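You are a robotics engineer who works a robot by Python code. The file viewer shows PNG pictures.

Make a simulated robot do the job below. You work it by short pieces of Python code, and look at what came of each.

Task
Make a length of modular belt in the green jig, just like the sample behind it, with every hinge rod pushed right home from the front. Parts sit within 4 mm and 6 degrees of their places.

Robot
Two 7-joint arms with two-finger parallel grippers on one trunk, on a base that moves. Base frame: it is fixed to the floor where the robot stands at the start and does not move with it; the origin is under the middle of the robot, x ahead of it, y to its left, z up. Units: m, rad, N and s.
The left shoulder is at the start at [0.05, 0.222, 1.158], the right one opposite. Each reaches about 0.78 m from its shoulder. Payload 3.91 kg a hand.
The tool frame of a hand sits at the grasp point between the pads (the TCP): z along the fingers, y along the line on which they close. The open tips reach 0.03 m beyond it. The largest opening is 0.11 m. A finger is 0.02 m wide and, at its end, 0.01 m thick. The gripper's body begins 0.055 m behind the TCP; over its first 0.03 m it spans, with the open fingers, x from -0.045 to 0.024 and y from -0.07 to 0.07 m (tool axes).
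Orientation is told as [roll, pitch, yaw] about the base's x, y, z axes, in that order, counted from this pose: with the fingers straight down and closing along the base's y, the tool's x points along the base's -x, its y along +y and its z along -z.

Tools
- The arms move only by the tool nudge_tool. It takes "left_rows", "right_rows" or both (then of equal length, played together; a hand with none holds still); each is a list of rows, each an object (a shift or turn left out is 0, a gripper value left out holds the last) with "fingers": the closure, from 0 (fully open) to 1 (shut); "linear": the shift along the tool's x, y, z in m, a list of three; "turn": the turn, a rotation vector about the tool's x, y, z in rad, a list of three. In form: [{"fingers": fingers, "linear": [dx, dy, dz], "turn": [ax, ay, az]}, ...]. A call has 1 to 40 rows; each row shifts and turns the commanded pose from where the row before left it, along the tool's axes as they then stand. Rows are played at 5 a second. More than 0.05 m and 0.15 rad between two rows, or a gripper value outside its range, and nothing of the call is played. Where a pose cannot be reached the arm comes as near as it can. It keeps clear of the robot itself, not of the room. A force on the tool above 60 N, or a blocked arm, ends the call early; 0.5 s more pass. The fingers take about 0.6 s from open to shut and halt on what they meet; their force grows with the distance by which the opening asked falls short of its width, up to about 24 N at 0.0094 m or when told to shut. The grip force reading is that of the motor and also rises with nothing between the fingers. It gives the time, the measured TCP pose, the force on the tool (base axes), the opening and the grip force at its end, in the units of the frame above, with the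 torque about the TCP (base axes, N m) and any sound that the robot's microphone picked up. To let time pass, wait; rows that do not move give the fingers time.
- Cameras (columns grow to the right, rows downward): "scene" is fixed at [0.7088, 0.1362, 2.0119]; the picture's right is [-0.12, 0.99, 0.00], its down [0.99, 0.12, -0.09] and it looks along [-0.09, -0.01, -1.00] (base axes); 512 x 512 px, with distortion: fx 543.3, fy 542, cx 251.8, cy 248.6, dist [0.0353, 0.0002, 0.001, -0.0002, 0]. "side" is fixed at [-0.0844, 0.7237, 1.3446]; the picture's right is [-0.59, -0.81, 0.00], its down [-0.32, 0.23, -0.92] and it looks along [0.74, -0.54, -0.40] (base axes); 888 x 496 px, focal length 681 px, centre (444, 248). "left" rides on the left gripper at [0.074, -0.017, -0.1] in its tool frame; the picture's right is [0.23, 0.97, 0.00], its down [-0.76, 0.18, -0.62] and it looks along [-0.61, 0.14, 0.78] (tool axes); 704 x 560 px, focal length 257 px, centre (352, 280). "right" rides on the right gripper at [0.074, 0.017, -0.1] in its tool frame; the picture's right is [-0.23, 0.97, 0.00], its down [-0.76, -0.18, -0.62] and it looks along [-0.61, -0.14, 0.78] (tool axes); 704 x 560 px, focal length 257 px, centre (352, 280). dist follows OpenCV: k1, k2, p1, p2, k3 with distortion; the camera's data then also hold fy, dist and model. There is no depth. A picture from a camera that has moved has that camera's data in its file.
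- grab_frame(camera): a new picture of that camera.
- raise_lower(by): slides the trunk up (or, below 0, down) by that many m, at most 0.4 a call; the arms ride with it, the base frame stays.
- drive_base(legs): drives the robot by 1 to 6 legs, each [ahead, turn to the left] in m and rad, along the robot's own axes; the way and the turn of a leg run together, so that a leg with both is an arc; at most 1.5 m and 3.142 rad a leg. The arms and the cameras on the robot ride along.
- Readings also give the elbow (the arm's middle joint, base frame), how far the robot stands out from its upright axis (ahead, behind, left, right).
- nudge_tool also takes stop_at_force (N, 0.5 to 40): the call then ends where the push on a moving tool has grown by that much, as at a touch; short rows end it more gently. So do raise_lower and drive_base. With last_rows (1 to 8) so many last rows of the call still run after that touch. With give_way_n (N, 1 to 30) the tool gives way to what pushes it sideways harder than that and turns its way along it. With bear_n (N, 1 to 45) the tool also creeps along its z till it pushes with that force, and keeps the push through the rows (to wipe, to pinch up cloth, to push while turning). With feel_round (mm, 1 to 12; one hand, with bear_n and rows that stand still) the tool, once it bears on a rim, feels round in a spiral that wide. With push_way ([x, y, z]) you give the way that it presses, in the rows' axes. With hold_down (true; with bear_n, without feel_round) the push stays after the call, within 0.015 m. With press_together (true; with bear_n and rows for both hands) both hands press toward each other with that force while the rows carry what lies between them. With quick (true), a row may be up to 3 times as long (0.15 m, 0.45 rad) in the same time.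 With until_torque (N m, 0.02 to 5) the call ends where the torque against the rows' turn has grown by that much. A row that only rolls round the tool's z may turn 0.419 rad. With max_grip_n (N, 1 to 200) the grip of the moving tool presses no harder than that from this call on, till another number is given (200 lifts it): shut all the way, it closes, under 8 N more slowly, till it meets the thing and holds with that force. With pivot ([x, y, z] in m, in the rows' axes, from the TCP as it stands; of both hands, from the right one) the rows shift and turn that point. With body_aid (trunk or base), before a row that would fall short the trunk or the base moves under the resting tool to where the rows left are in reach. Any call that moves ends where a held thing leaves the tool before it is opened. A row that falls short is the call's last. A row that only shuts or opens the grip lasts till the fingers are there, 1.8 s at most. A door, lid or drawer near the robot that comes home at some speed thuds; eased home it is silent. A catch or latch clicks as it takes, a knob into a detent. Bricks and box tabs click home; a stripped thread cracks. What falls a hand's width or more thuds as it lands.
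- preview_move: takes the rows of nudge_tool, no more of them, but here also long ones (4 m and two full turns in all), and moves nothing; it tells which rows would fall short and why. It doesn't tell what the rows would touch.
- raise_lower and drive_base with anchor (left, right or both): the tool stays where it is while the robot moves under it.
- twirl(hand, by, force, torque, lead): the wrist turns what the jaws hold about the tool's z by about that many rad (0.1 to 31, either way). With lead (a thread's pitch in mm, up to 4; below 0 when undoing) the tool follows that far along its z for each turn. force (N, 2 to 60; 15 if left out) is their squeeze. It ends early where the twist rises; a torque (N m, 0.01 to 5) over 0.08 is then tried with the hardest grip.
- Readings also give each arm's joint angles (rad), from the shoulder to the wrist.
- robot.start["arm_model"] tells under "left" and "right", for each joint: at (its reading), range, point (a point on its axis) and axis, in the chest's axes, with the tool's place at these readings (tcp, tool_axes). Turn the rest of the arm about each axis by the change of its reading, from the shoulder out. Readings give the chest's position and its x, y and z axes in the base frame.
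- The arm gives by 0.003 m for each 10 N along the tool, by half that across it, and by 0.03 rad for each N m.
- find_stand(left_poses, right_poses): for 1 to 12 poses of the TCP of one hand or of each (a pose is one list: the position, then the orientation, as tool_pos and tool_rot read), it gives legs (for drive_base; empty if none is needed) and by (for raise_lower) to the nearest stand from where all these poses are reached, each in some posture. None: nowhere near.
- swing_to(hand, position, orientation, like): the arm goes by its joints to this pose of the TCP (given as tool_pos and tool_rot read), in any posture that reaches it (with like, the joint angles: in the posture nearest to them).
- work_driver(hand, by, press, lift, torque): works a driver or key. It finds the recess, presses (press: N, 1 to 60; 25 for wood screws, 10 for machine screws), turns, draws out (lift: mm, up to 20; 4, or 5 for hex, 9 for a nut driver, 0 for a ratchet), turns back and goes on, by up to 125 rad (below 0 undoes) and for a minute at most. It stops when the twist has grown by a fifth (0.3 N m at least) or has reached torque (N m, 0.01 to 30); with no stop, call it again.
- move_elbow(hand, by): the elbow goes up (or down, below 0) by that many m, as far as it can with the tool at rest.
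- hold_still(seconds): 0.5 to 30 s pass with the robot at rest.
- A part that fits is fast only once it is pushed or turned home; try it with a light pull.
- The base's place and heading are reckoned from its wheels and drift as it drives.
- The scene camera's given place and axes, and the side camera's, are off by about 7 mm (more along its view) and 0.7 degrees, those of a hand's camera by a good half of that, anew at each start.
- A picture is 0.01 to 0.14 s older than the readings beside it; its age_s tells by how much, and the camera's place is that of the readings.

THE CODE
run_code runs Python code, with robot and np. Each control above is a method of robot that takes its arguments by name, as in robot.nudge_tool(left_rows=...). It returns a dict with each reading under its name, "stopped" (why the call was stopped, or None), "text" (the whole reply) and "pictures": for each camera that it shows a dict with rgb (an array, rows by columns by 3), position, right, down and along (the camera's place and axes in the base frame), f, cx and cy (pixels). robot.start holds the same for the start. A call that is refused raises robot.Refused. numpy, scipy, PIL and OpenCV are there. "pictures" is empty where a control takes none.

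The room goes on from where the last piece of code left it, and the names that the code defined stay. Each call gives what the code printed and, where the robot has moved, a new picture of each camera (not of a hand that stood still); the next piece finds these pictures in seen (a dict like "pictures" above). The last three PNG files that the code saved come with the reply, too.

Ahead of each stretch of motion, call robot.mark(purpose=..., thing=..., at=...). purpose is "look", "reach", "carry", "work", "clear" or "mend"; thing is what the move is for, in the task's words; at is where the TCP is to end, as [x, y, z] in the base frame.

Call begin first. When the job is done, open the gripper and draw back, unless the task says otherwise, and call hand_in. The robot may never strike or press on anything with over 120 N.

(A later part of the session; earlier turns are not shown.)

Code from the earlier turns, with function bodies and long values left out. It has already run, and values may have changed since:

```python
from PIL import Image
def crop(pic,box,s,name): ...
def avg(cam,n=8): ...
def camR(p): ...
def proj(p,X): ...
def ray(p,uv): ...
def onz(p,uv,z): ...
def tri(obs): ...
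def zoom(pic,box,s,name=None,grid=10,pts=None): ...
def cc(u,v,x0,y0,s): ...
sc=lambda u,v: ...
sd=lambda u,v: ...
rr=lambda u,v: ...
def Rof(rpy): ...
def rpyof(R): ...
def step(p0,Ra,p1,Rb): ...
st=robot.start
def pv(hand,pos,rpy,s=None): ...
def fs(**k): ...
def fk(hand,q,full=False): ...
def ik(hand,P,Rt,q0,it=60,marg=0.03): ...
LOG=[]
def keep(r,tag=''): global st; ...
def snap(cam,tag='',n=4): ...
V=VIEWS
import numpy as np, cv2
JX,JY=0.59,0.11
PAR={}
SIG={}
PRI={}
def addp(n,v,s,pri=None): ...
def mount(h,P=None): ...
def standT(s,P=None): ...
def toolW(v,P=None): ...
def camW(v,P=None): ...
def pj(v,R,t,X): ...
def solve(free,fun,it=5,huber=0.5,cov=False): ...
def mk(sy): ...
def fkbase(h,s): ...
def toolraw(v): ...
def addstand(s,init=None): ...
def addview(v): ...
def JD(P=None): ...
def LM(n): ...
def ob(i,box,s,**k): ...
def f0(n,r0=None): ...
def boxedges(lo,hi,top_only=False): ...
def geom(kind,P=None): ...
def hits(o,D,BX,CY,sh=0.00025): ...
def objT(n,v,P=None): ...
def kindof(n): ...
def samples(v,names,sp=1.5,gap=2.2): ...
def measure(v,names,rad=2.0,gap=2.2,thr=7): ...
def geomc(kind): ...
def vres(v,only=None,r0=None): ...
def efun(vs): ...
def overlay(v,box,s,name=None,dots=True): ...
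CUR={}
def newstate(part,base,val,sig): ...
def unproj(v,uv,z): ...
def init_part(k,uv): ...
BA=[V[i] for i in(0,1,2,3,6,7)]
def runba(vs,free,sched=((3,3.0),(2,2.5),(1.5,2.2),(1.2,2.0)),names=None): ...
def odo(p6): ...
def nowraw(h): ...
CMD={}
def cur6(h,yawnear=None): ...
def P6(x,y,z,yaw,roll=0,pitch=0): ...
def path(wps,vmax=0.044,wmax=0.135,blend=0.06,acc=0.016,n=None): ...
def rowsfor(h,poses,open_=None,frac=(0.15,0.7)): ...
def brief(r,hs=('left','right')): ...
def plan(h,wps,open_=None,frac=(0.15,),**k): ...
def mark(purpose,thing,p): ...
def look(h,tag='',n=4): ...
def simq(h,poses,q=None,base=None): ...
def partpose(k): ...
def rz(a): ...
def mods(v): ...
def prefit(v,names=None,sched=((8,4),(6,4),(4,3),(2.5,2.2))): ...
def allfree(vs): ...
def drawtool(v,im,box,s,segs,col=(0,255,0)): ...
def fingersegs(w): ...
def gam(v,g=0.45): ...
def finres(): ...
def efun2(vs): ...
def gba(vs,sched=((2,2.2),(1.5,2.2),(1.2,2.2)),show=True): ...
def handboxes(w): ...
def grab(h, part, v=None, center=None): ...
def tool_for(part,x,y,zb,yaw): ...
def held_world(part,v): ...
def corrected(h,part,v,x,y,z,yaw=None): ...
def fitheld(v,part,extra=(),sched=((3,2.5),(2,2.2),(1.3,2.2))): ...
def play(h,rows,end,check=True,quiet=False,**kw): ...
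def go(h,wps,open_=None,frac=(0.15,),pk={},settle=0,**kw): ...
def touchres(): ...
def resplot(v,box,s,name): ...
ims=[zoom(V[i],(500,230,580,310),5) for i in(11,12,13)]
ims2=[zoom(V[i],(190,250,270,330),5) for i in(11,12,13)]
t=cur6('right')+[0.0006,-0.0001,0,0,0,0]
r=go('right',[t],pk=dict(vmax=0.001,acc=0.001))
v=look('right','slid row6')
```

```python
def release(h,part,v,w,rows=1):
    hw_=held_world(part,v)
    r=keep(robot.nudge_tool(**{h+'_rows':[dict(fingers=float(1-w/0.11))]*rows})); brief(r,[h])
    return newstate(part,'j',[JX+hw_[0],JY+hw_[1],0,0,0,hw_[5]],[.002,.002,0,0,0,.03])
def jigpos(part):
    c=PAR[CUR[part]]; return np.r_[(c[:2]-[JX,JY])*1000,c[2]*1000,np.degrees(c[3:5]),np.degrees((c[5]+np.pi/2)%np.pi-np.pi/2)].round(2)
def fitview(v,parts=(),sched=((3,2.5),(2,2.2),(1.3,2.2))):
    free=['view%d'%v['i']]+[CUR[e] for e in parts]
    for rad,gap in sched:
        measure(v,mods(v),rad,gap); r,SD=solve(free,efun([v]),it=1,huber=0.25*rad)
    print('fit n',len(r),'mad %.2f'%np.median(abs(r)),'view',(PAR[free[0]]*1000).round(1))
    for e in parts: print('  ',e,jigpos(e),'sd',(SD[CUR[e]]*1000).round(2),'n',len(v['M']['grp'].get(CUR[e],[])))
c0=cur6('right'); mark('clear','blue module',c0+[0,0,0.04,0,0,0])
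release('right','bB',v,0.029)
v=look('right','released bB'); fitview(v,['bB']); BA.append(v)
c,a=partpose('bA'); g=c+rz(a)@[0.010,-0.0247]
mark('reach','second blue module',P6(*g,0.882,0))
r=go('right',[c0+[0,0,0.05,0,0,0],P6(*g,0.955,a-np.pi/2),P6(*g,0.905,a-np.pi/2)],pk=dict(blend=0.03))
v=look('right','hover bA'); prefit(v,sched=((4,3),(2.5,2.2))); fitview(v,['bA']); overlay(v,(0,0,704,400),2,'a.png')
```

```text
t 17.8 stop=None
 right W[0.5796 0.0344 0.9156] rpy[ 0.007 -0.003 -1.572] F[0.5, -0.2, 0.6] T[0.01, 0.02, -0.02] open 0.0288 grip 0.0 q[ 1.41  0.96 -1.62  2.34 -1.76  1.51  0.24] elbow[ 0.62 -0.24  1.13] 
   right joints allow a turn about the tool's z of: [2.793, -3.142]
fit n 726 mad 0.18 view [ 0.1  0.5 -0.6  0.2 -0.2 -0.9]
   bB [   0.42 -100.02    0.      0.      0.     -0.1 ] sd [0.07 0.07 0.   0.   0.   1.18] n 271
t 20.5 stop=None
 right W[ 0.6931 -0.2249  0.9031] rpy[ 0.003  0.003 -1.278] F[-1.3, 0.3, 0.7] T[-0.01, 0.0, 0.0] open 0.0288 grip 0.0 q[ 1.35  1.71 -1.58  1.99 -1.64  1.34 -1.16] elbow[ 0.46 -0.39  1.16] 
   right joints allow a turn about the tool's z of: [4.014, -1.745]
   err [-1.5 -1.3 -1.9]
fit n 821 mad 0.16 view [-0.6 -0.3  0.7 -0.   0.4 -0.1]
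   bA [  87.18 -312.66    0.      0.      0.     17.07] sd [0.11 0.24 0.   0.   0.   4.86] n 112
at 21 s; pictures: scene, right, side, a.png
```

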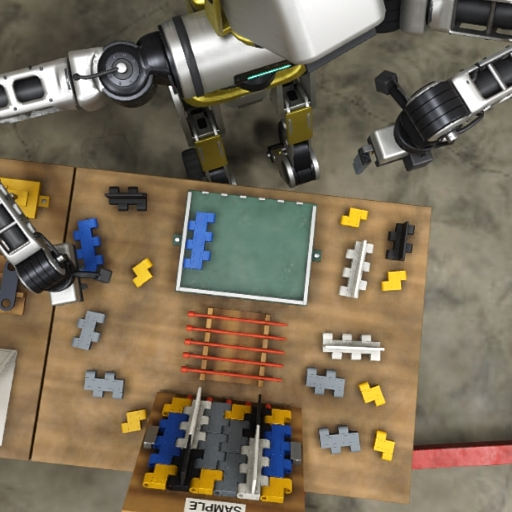

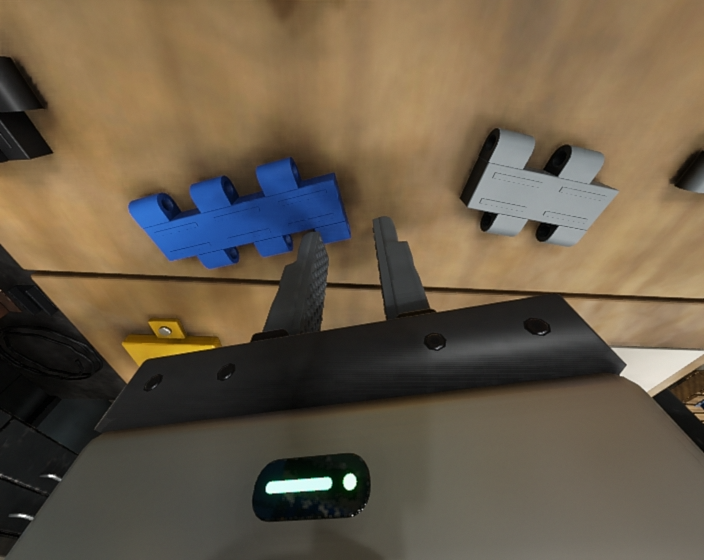

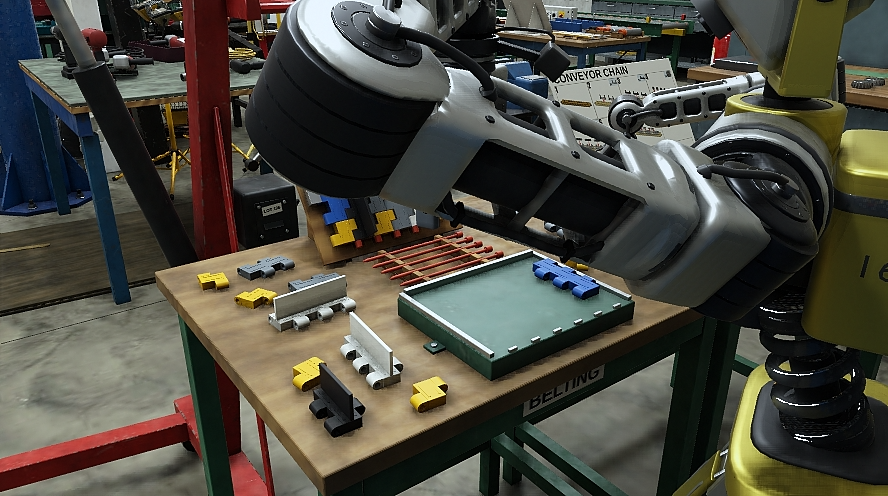

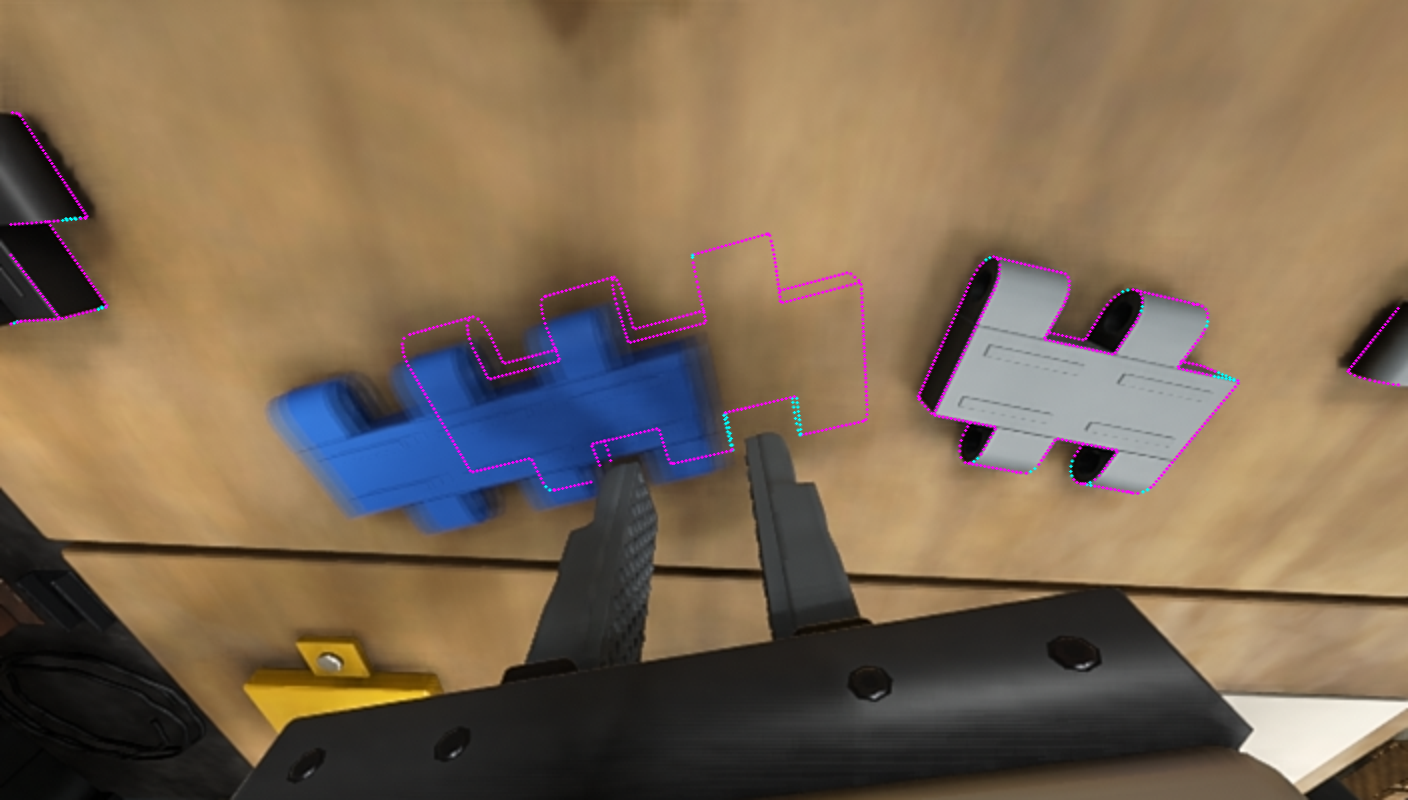

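```python
print(st['text'])
f=[robot.grab_frame(camera='right')['pictures']['right']['rgb'].astype(float) for i in range(3)]
print([abs(f[i]-f[0])[140:280,120:360].mean().round(2) for i in(1,2)],abs(seen['right']['rgb']-f[0])[140:280,120:360].mean())
vold=v
v=look('right','hover bA again'); PAR['view%d'%v['i']][:]=PAR['view%d'%vold['i']]
X=unproj(v,[(334,178),(170,261),(349,224)],JD()['zt']+0.0133); print(X)
d=X[0]-X[1]; a=np.arctan2(d[1],d[0])-np.arctan2(0.0246,0.119); c=(X[0]+X[1])[:2]/2; print(c,a)
newstate('bA','t',[c[0],c[1],0,0,0,a],[.01,.01,0,0,0,.2]); v['objs']=['J']+list(CUR.values())
fitview(v,['bA'],sched=((6,3),(4,3),(2.5,2.2),(1.3,2.2))); overlay(v,(0,0,704,400),2,'a.png')
vs=snap('scene','check'); vs['R']=camR(vs); vs['objs']=['J']+list(CUR.values()); overlay(vs,(50,170,430,470),3.6,'b.png')
```

```text
time_s: 20.5
left_tool_pos: [0.4289, 0.3431, 1.1455]
left_tool_rot: [0.0, -0.001, 0.433]
left_wrist_force: [0.4, 0.0, -0.2]
left_ft_torque: [0.02, -0.02, 0.0]
left_opening: 0.1099
left_grasp_force: 0.1
left_joint angles: [2.15, 0.831, -1.527, 2.133, 2.161, -1.747, 1.365]
left_elbow: [0.2479, 0.559, 1.2753]
right_tool_pos: [0.6886, -0.217, 0.9032]
right_tool_rot: [0.003, 0.003, -1.269]
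right_wrist_force: [-1.3, 0.3, 0.7]
right_ft_torque: [-0.01, 0.0, 0.0]
right_opening: 0.0288
right_grasp_force: 0.0
right_joint angles: [1.347, 1.712, -1.581, 1.986, -1.637, 1.342, -1.157]
right_elbow: [0.4616, -0.3864, 1.159]
right joints allow a turn about the tool's z of: [4.014, -1.745]
trunk travel left (down, up): [-0.399, 0.083]
robot x, y, heading: [0.222, 0.0749, 0.438]
stands out: [0.362, 0.293, 0.488, 0.574]
chest position: [0.2186, 0.0733, 1.1545]
chest axes: [[0.9068, 0.4215, 0.0], [-0.4215, 0.9068, -0.0001], [0.0, 0.0001, 1.0]]
[np.float64(1.03), np.float64(1.95)] 28.395238095238096
[[ 0.6837 -0.194   0.8631]
 [ 0.5775 -0.2531  0.8631]
 [ 0.6931 -0.2201  0.8631]]
[ 0.6306 -0.2236] 0.3037216737946512
fit n 945 mad 0.17 view [-0.8 -0.3  0.6 -0.1  0.6  0. ]
   bA [  43.65 -334.21    0.      0.      0.     17.44] sd [0.07 0.07 0.   0.   0.   1.52] n 233
at 21 s; pictures: a.png, b.png
```

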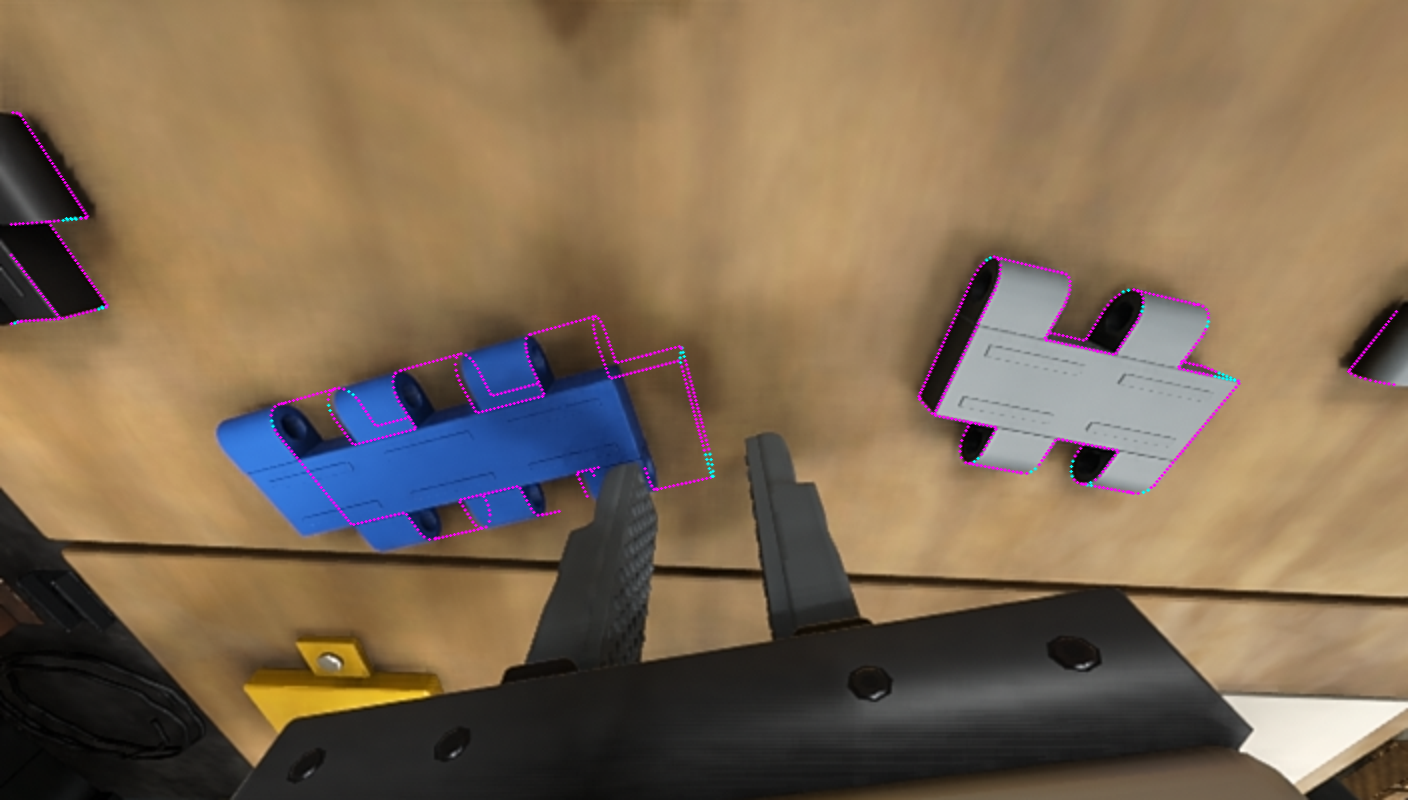

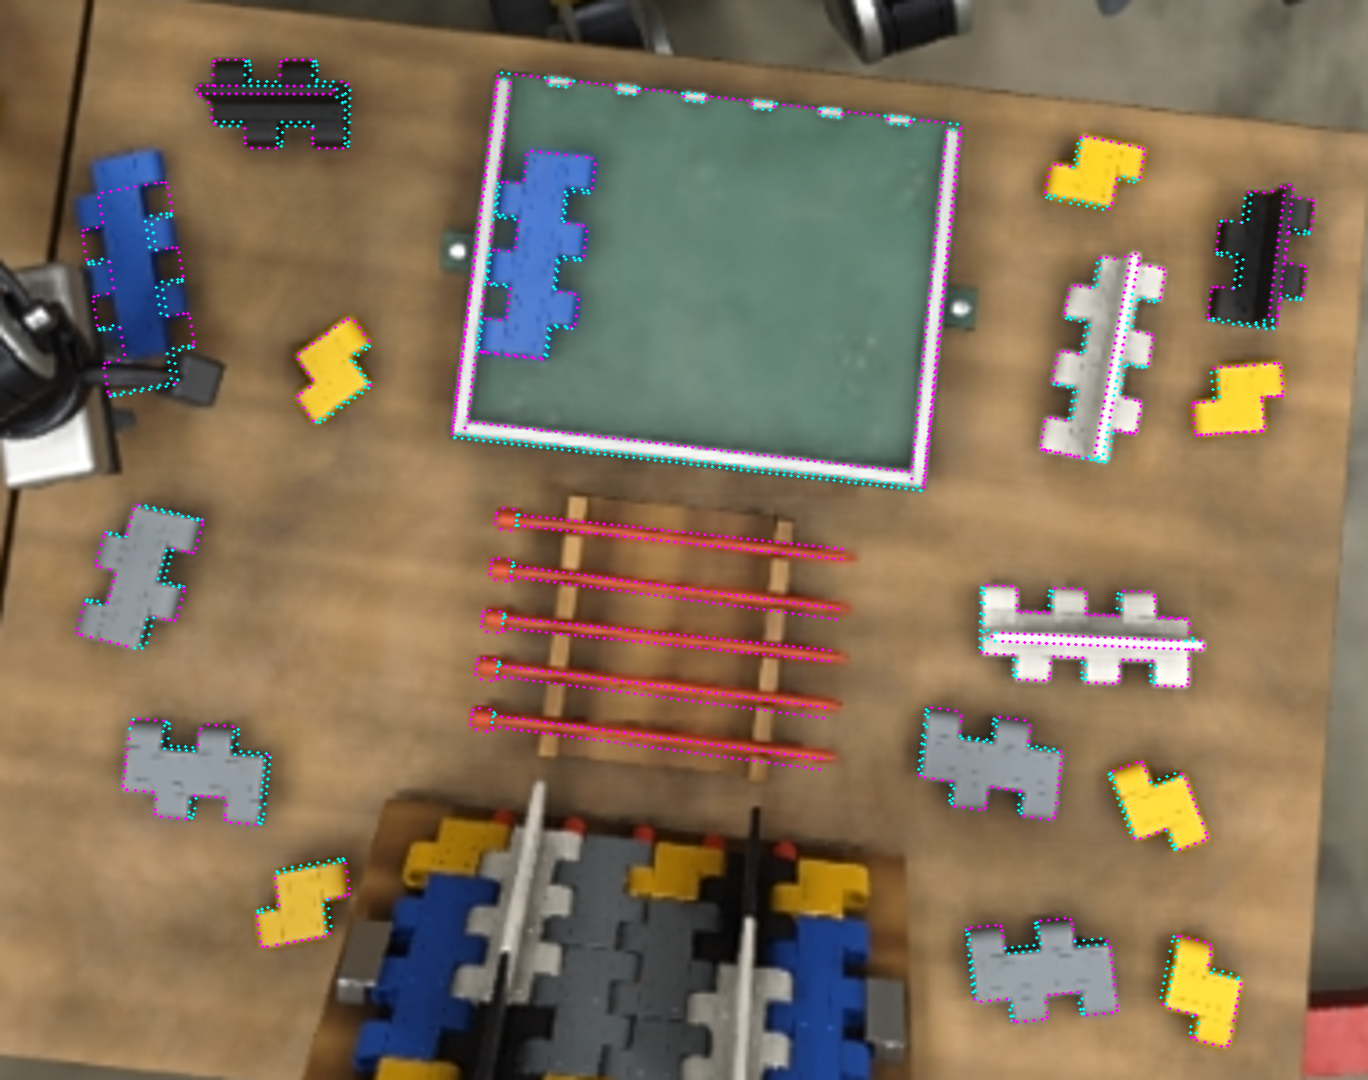

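```python
PAR['o_bA_0'][[0,1,5]]=[0.6775,-0.2035,0.297]
n=CUR['bA']; PAR[n][:2]-=0.0195*np.array([np.cos(PAR[n][5]),np.sin(PAR[n][5])]); PRI[n][:]=PAR[n]
fitview(v,['bA'],sched=((4,3),(2.5,2.2),(1.3,2.2))); BA.append(v); overlay(v,(80,120,400,300),4,'a.png')
print(len(v['M']['grp'][n]))
c,a=partpose('bA'); g=c+rz(a)@[0.010,-0.0247]
assert len(v['M']['grp'][n])>280
mark('reach','second blue module',P6(*g,0.882,0))
r=go('right',[P6(*(g+[0.03,0.01]),0.912,a-np.pi/2),P6(*g,0.904,a-np.pi/2)],pk=dict(blend=0.03))
v=look('right','hover bA'); prefit(v,sched=((4,3),(2.5,2.2))); fitview(v,['bA']); overlay(v,(0,0,704,400),2,'b.png')
```

```text
fit n 1322 mad 0.15 view [-0.7 -0.3  0.6  0.   0.8  0. ]
   bA [  25.46 -340.18    0.      0.      0.     17.47] sd [0.05 0.04 0.   0.   0.   0.66] n 609
609
t 21.9 stop=None
 right W[ 0.6309 -0.2516  0.9049] rpy[ 0.003  0.    -1.269] F[-0.3, 0.4, 1.0] T[0.0, -0.01, 0.03] open 0.0288 grip 0.0 q[ 1.38  1.95 -1.66  2.18 -1.67  1.3  -1.21] elbow[ 0.4  -0.4   1.17] 
   right joints allow a turn about the tool's z of: [4.189, -1.745]
   err [-1.5 -0.9  0.9]
fit n 1287 mad 0.17 view [-0.4  0.1 -0.   0.7  0.1  0. ]
   bA [  25.33 -340.23    0.      0.      0.     17.4 ] sd [0.05 0.03 0.   0.   0.   0.56] n 614
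at 22 s; pictures: scene, right, side, a.png, b.png
```

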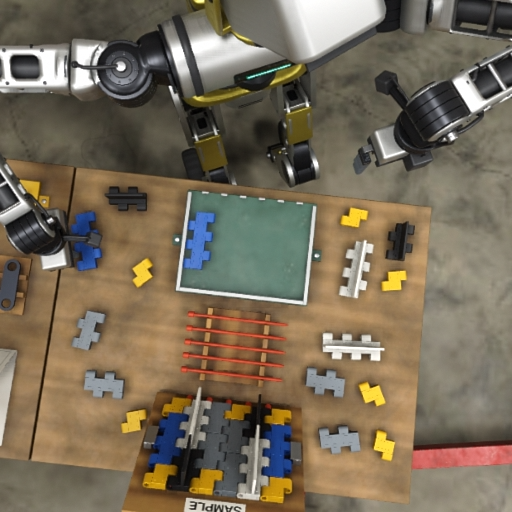

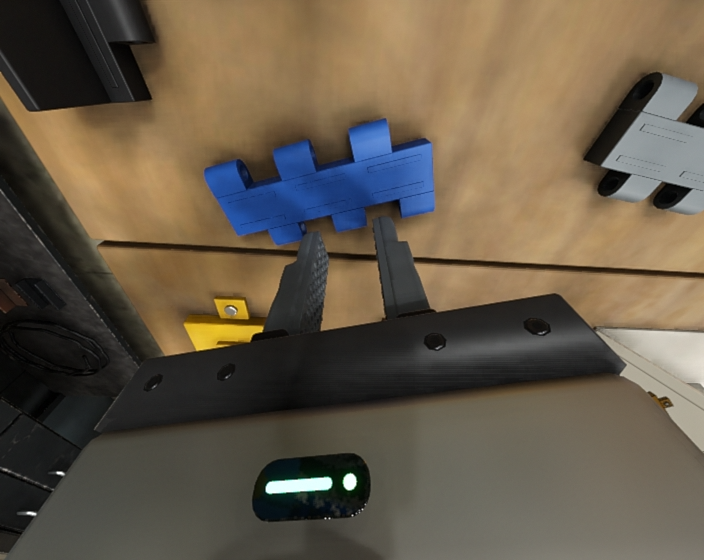

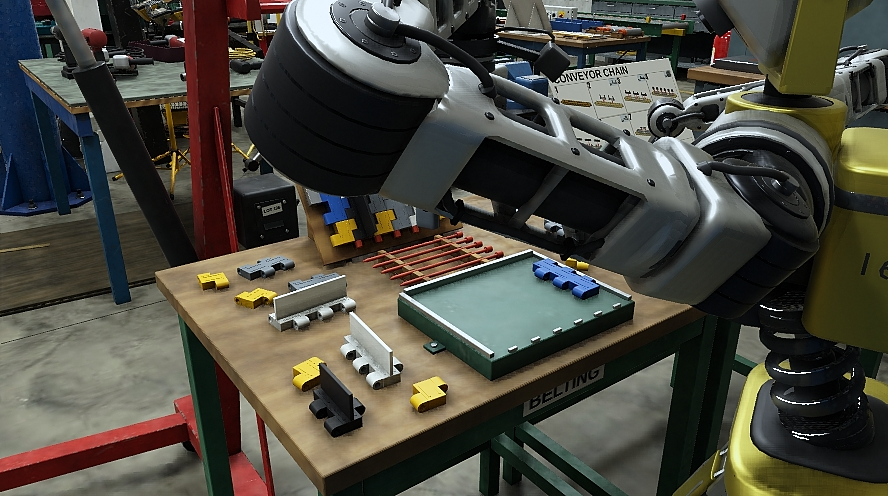

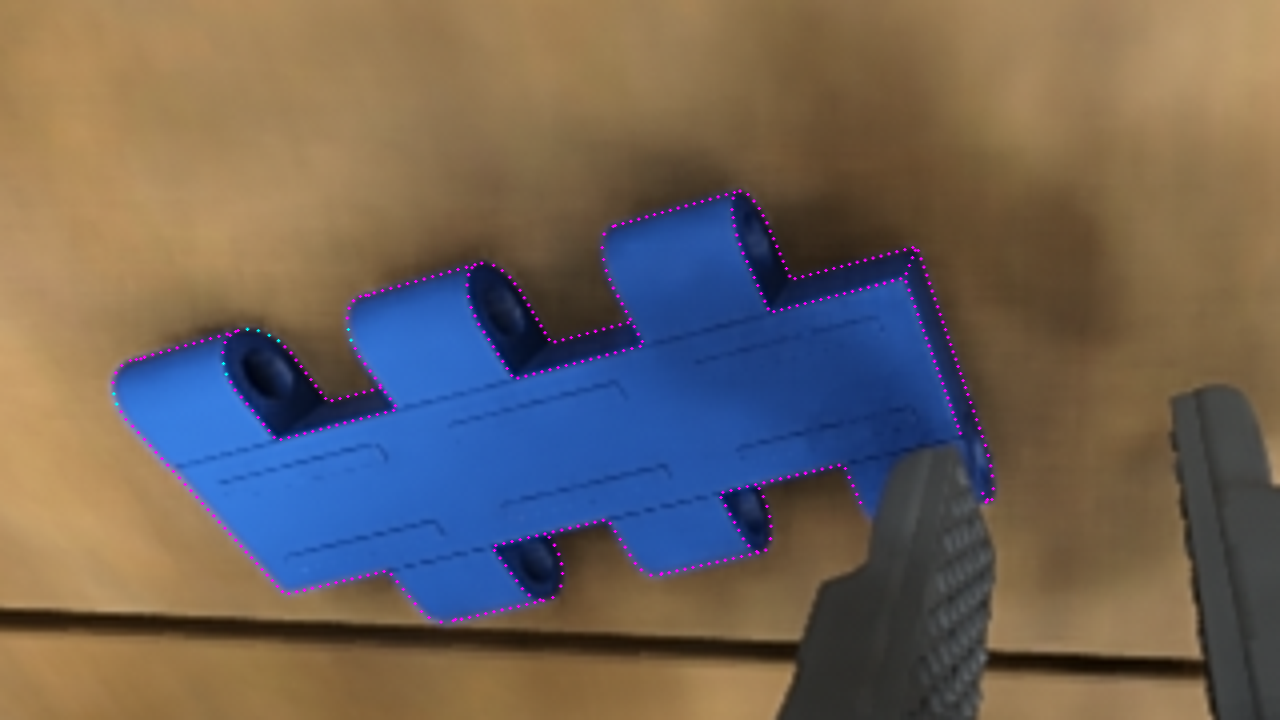

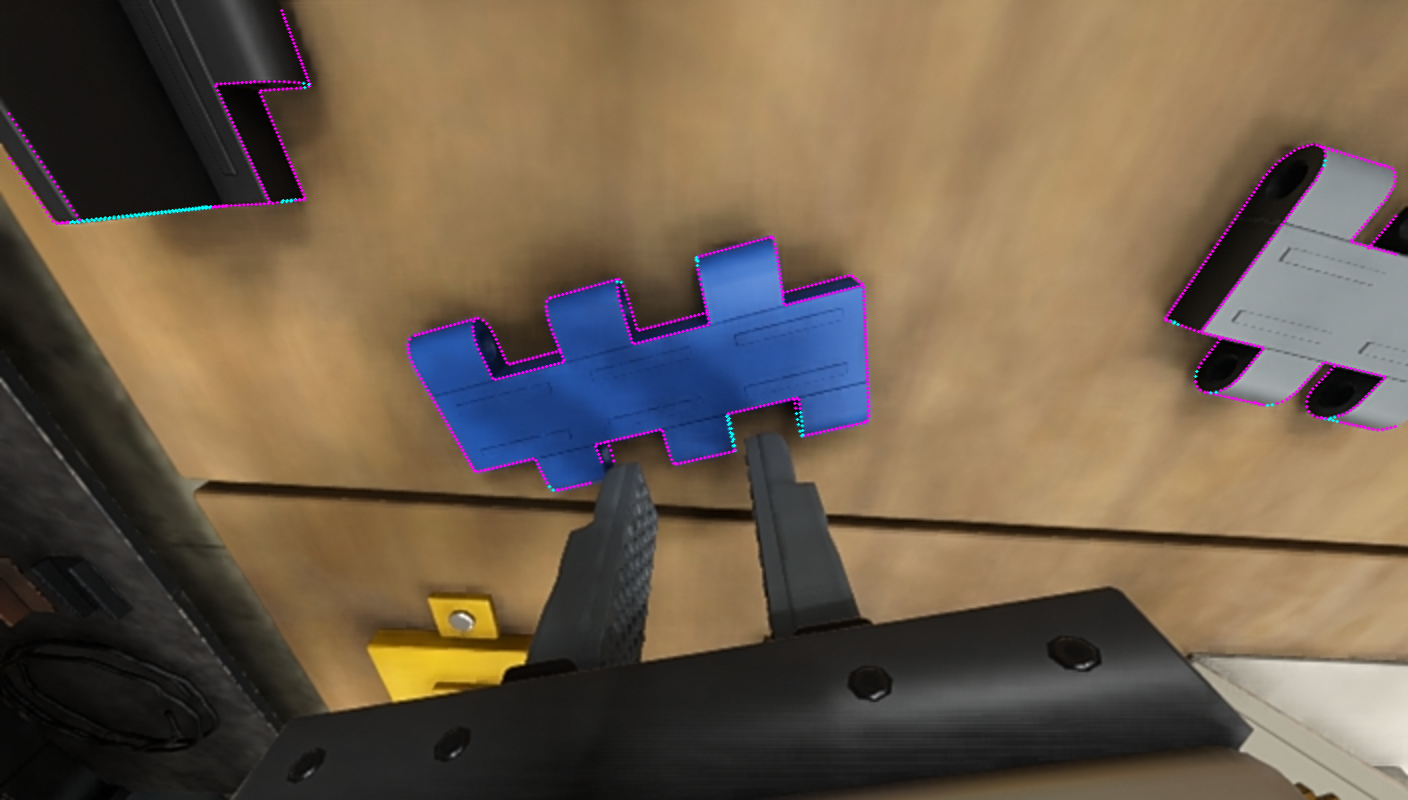

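```python
def have6(v): Rt,pt=toolW(v); return np.r_[pt,rpyof(Rt)]
def toward(h,v,want):
    d=np.array(want)-have6(v); d[5]=(d[5]+np.pi)%(2*np.pi)-np.pi; return cur6(h)+d
BA.append(v)
c,a=partpose('bA'); g=c+rz(a)@[0.010,-0.0247]; zt=JD()['zt']; zf=JD()['zf']
t=toward('right',v,P6(*g,zt+0.0335,a-np.pi/2))
r=go('right',[t+[0,0,0.013,0,0,0],t],pk=dict(vmax=0.008,acc=0.004,blend=0.005),stop_at_force=5)
assert not r['stopped']
v=look('right','at bA'); fitview(v,['bA']); print(rz(-a)@(have6(v)[:2]-partpose('bA')[0]),have6(v)); BA.append(v)
assert len(v['M']['grp'][CUR['bA']])>280
r=keep(robot.nudge_tool(right_rows=[dict(fingers=1.0)])); brief(r,['right'])
n=grab('right','bA',v,center=-0.010); print(PAR[n])
tg=tool_for('bA',JX,JY+0.1003,zf+0.010,0); print(tg)
c0=cur6('right'); up=c0.copy(); up[2]=0.96; ov=tg.copy(); ov[2]=0.96
mark('carry','second blue module',tool_for('bA',JX,JY+0.1003,zf,0))
r=go('right',[up,ov,tg],pk=dict(blend=0.035))
v=look('right','hover row1'); prefit(v,['J'],sched=((5,3),(3,2.5))); fitheld(v,'bA'); overlay(v,(0,0,704,400),2,'a.png')
```

```text
t 23.3 stop=None
 right W[ 0.6334 -0.2506  0.8816] rpy[-0.003  0.002 -1.265] F[-0.1, 0.1, 0.1] T[-0.03, 0.0, 0.0] open 0.0288 grip 0.1 q[ 1.34  1.9  -1.72  2.14 -1.7   1.23 -1.19] elbow[ 0.41 -0.4   1.17] 
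   right joints allow a turn about the tool's z of: [4.189, -1.745]
   err [-0.8 -0.8 -0.7]
fit n 1133 mad 0.15 view [ 0.2  0.5 -0.1 -1.3  2.8  1.8]
   bA [  25.79 -340.08    0.      0.      0.     17.37] sd [0.06 0.03 0.   0.   0.   0.49] n 670
[ 0.011  -0.0245] [ 0.6336 -0.2502  0.8821 -0.0058  0.0021 -1.263 ]
t 23.8 stop=None
 right W[ 0.6334 -0.2507  0.8815] rpy[-0.003  0.002 -1.265] F[-1.0, 0.5, -0.4] T[-0.02, -0.02, 0.02] open 0.0185 grip 24.1 q[ 1.34  1.9  -1.72  2.14 -1.7   1.23 -1.19] elbow[ 0.41 -0.4   1.17] 
   right joints allow a turn about the tool's z of: [4.189, -1.745]
[-0.0245 -0.01   -0.0324 -0.002  -0.0058  1.5708]
[ 0.6002  0.1858  0.9219 -0.0058  0.002  -1.5708]
t 27.2 stop=None
 right W[0.6016 0.1844 0.9221] rpy[-0.007  0.008 -1.571] F[-0.4, -0.1, -0.1] T[0.0, -0.05, 0.0] open 0.0186 grip 24.2 q[ 1.4   0.45 -1.55  1.85 -1.72  1.55  0.26] elbow[ 0.65 -0.09  1.12] 
   right joints allow a turn about the tool's z of: [2.793, -3.142]
   err [ 1.4 -1.4  0.3]
fit n 1368 mad 0.20 view [ 0.4 -0.3  0.   1.5 -0.2 -1.5] held [ -24.5   -9.7  -32.3   -1.7   -6.4 1572.4] 
  at [ 1.9 98.5 10.   7.7  0.4 -0.1]
at 27 s; pictures: scene, right, side, a.png
```

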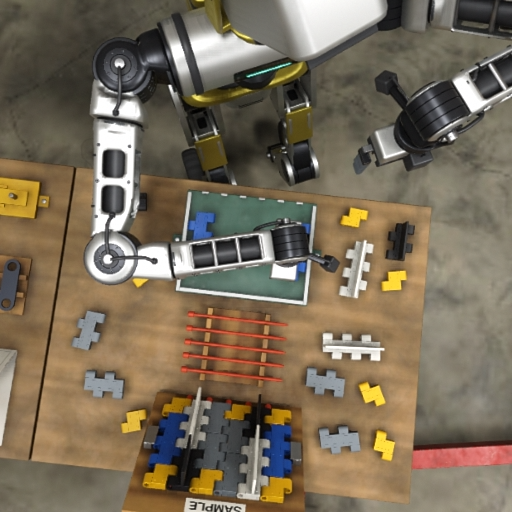

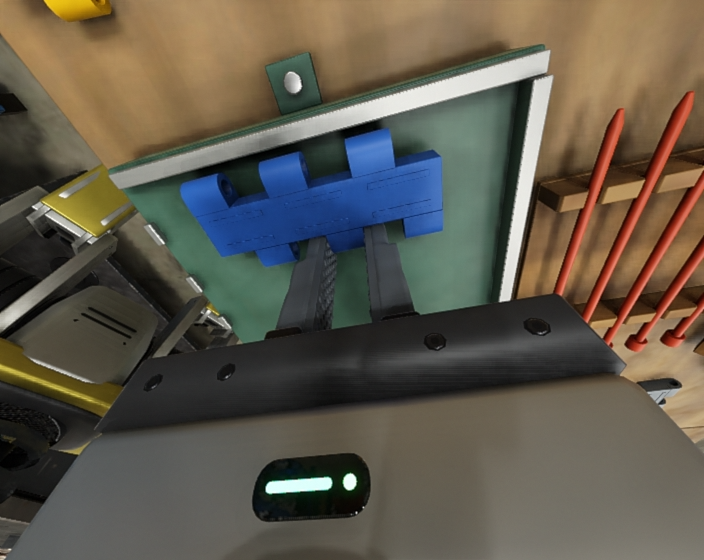

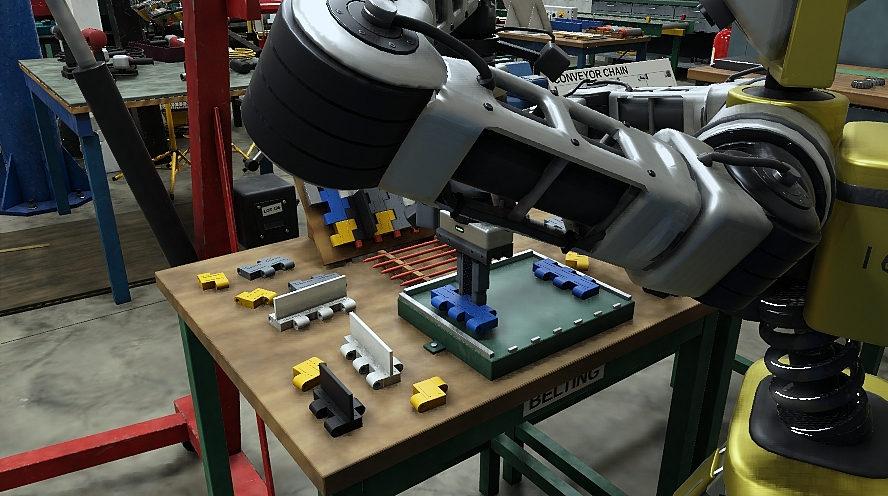

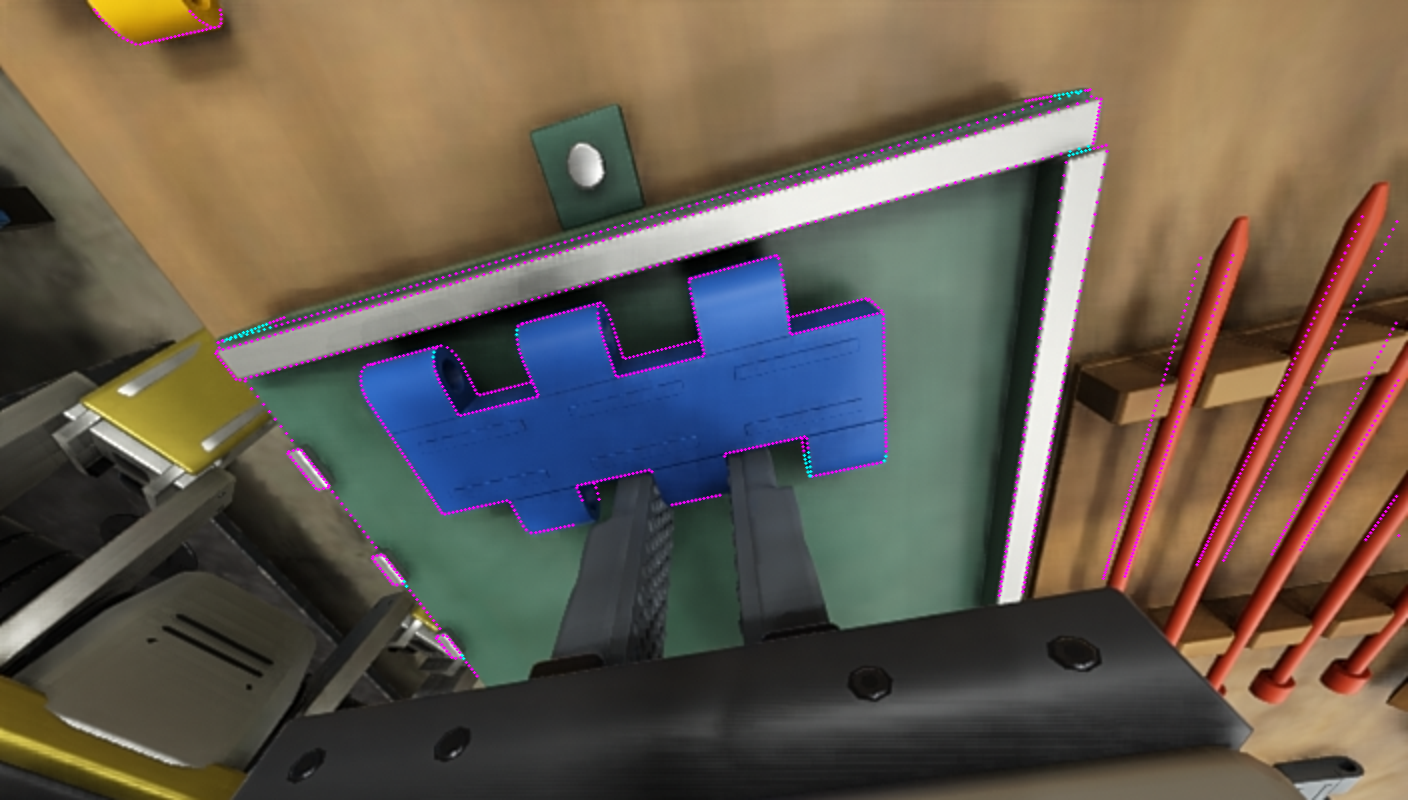

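```python
BA.append(v)
t=corrected('right','bA',v,0,0.1003,0.0003); c0=cur6('right'); t[:2]=c0[:2]+0.25*(t[:2]-c0[:2]); t[3:]=c0[3:]+0.5*(t[3:]-c0[3:])
r=go('right',[t],pk=dict(vmax=0.004,acc=0.002),stop_at_force=3)
v=look('right','down row1'); fitheld(v,'bA')
```

```text
t 28.3 stop=None
 right W[0.6003 0.1866 0.9117] rpy[-0.005 -0.004 -1.569] F[-0.1, -0.6, 0.6] T[0.04, -0.05, 0.0] open 0.0186 grip 24.0 q[ 1.39  0.43 -1.57  1.84 -1.74  1.55  0.26] elbow[ 0.65 -0.09  1.11] 
   right joints allow a turn about the tool's z of: [2.793, -3.142]
   err [ 0.6  0.3 -0.6]
fit n 1262 mad 0.21 view [-0.1 -1.   0.1  4.8  1.2  0.3] held [ -24.4   -9.7  -32.3   -4.    -5.5 1572. ] 
  at [  0.2 100.5   0.5  -2.8   0.8   2.5]
at 28 s; pictures: scene, right, side
```

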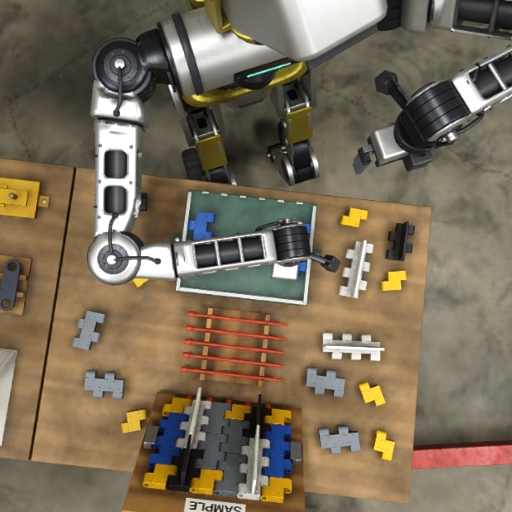

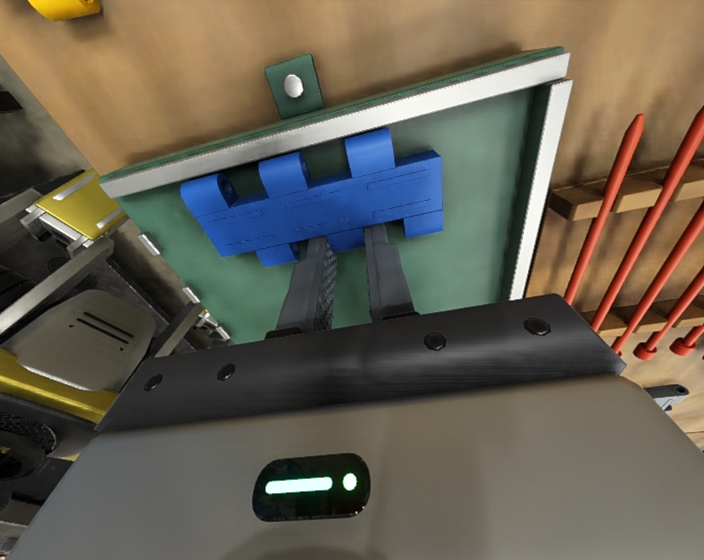

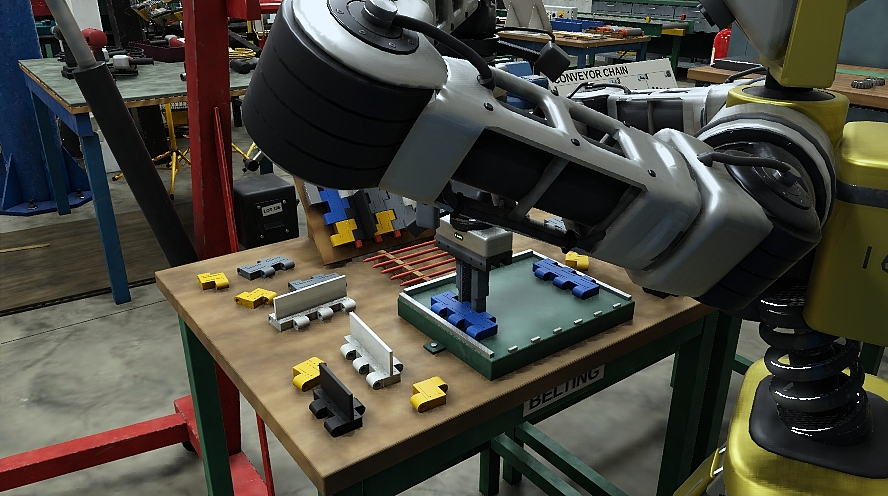

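```python
FIN=[0.008,0.004,0.002]
def plan(h,wps,open_=None,frac=(0.15,),fin=False,n=None,**k):
    wps=[np.array(w,float) for w in wps]; c=cur6(h,wps[0][5]); e=wps[-1].copy()
    if fin: wps[-1]=e+[0,0,sum(FIN),0,0,0]
    ps=path([c]+wps,n=(n-3*fin if n else None),**k)
    if fin: ps=np.vstack([ps]+[e+[0,0,sum(FIN[i+1:]),0,0,0] for i in range(3)])
    return rowsfor(h,ps,open_,frac)
def go2(L,Rr,**kw):
    n=max(len(plan('left',**L)[0]),len(plan('right',**Rr)[0]))
    (rl,el),(rr_,er)=plan('left',n=n,**L),plan('right',n=n,**Rr)
    t=robot.preview_move(left_rows=rl,right_rows=rr_)['text']
    if 'fall short' in t or 'every row is in reach' not in t: raise RuntimeError(t)
    r=keep(robot.nudge_tool(left_rows=rl,right_rows=rr_,**kw)); CMD['left'],CMD['right']=(None,None) if r['stopped'] else (el,er); brief(r); return r
BA.append(v)
c0=cur6('right'); mark('clear','second blue module',c0+[0,0,0.04,0,0,0])
release('right','bA',v,0.029)
v=look('right','released bA'); fitview(v,['bA']); BA.append(v)
Hm=0.0133
c,a=partpose('yA'); ce,ae=partpose('yE')
# best estimate of the left hand's commanded pose: mean of its readings
ps=[l for t_,l in LOG[-12:]]; CMD['left']=(np.mean([l['left_tool_pos'] for l in ps],0),Rof(np.mean([l['left_tool_rot'] for l in ps],0))); print(CMD['left'][0],rpyof(CMD['left'][1]))
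mark('reach','yellow module',P6(*c,zt+Hm+0.0255,0))
r=go2(dict(wps=[P6(*c,0.97,a-np.pi/2),P6(*c,zt+Hm+0.04,a-np.pi/2)],open_=0.051,fin=True),
      dict(wps=[c0+[0,0,0.055,0,0,0],P6(*ce,0.965,ae-np.pi/2)],open_=0.051,frac=(0.45,),blend=0.03))
v=look('left','hover yA'); print(prefit(v,sched=((6,3),(4,3),(2.5,2.2)))); fitview(v,['yA']); overlay(v,(0,0,704,400),2,'a.png')
vr=look('right','wait yE'); prefit(vr,sched=((4,3),(2.5,2.2))); fitview(vr,['yE']); overlay(vr,(0,0,704,400),2,'b.png')
```

```text
t 28.9 stop=None
 right W[0.6001 0.1865 0.9117] rpy[-0.005 -0.004 -1.569] F[0.0, 0.6, 0.4] T[0.04, 0.01, 0.02] open 0.0288 grip 0.1 q[ 1.39  0.43 -1.57  1.84 -1.74  1.55  0.26] elbow[ 0.65 -0.09  1.11] 
   right joints allow a turn about the tool's z of: [2.793, -3.142]
fit n 1383 mad 0.20 view [-0.2 -1.   0.   3.3  0.7 -1.9]
   bA [ -0.07 100.36   0.     0.     0.    -0.02] sd [0.07 0.02 0.   0.   0.   0.53] n 668
[0.4289 0.3431 1.1455] [0.     0.0005 0.4356]
t 33.6 stop=None
 left W[0.5011 0.3318 0.9025] rpy[-0.002  0.001 -1.663] F[-0.5, -0.3, 0.5] T[0.0, 0.0, -0.03] open 0.0509 grip 0.0 q[ 1.52  0.7  -1.76  2.08  1.42 -1.4  -0.7 ] elbow[0.31 0.56 1.14]
 right W[ 0.6684 -0.1039  0.9644] rpy[ 0.002  0.004 -0.827] F[0.6, 0.1, 0.5] T[-0.02, 0.03, 0.0] open 0.0510 grip 0.1 q[ 1.44  1.46 -1.47  2.19 -1.6   1.55 -1.17] elbow[ 0.53 -0.35  1.16] 
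   left joints allow a turn about the tool's z of: [2.269, -3.665] right joints allow a turn about the tool's z of: [4.014, -1.745]
[ 0.0007 -0.0009  0.0001  0.0018 -0.0015  0.0028]
fit n 1972 mad 0.21 view [ 0.7 -0.9  0.2  0.9 -0.9  2.8]
   yA [-89.53 221.28   0.     0.     0.    -5.02] sd [0.05 0.06 0.   0.   0.   2.23] n 253
fit n 1055 mad 0.20 view [ 0.   0.2  0.1 -0.8 -0.2 -0.7]
   yE [  78.73 -213.16    0.      0.      0.     43.06] sd [0.07 0.07 0.   0.   0.   3.59] n 182
at 34 s; pictures: scene, right, left, side, a.png, b.png
```

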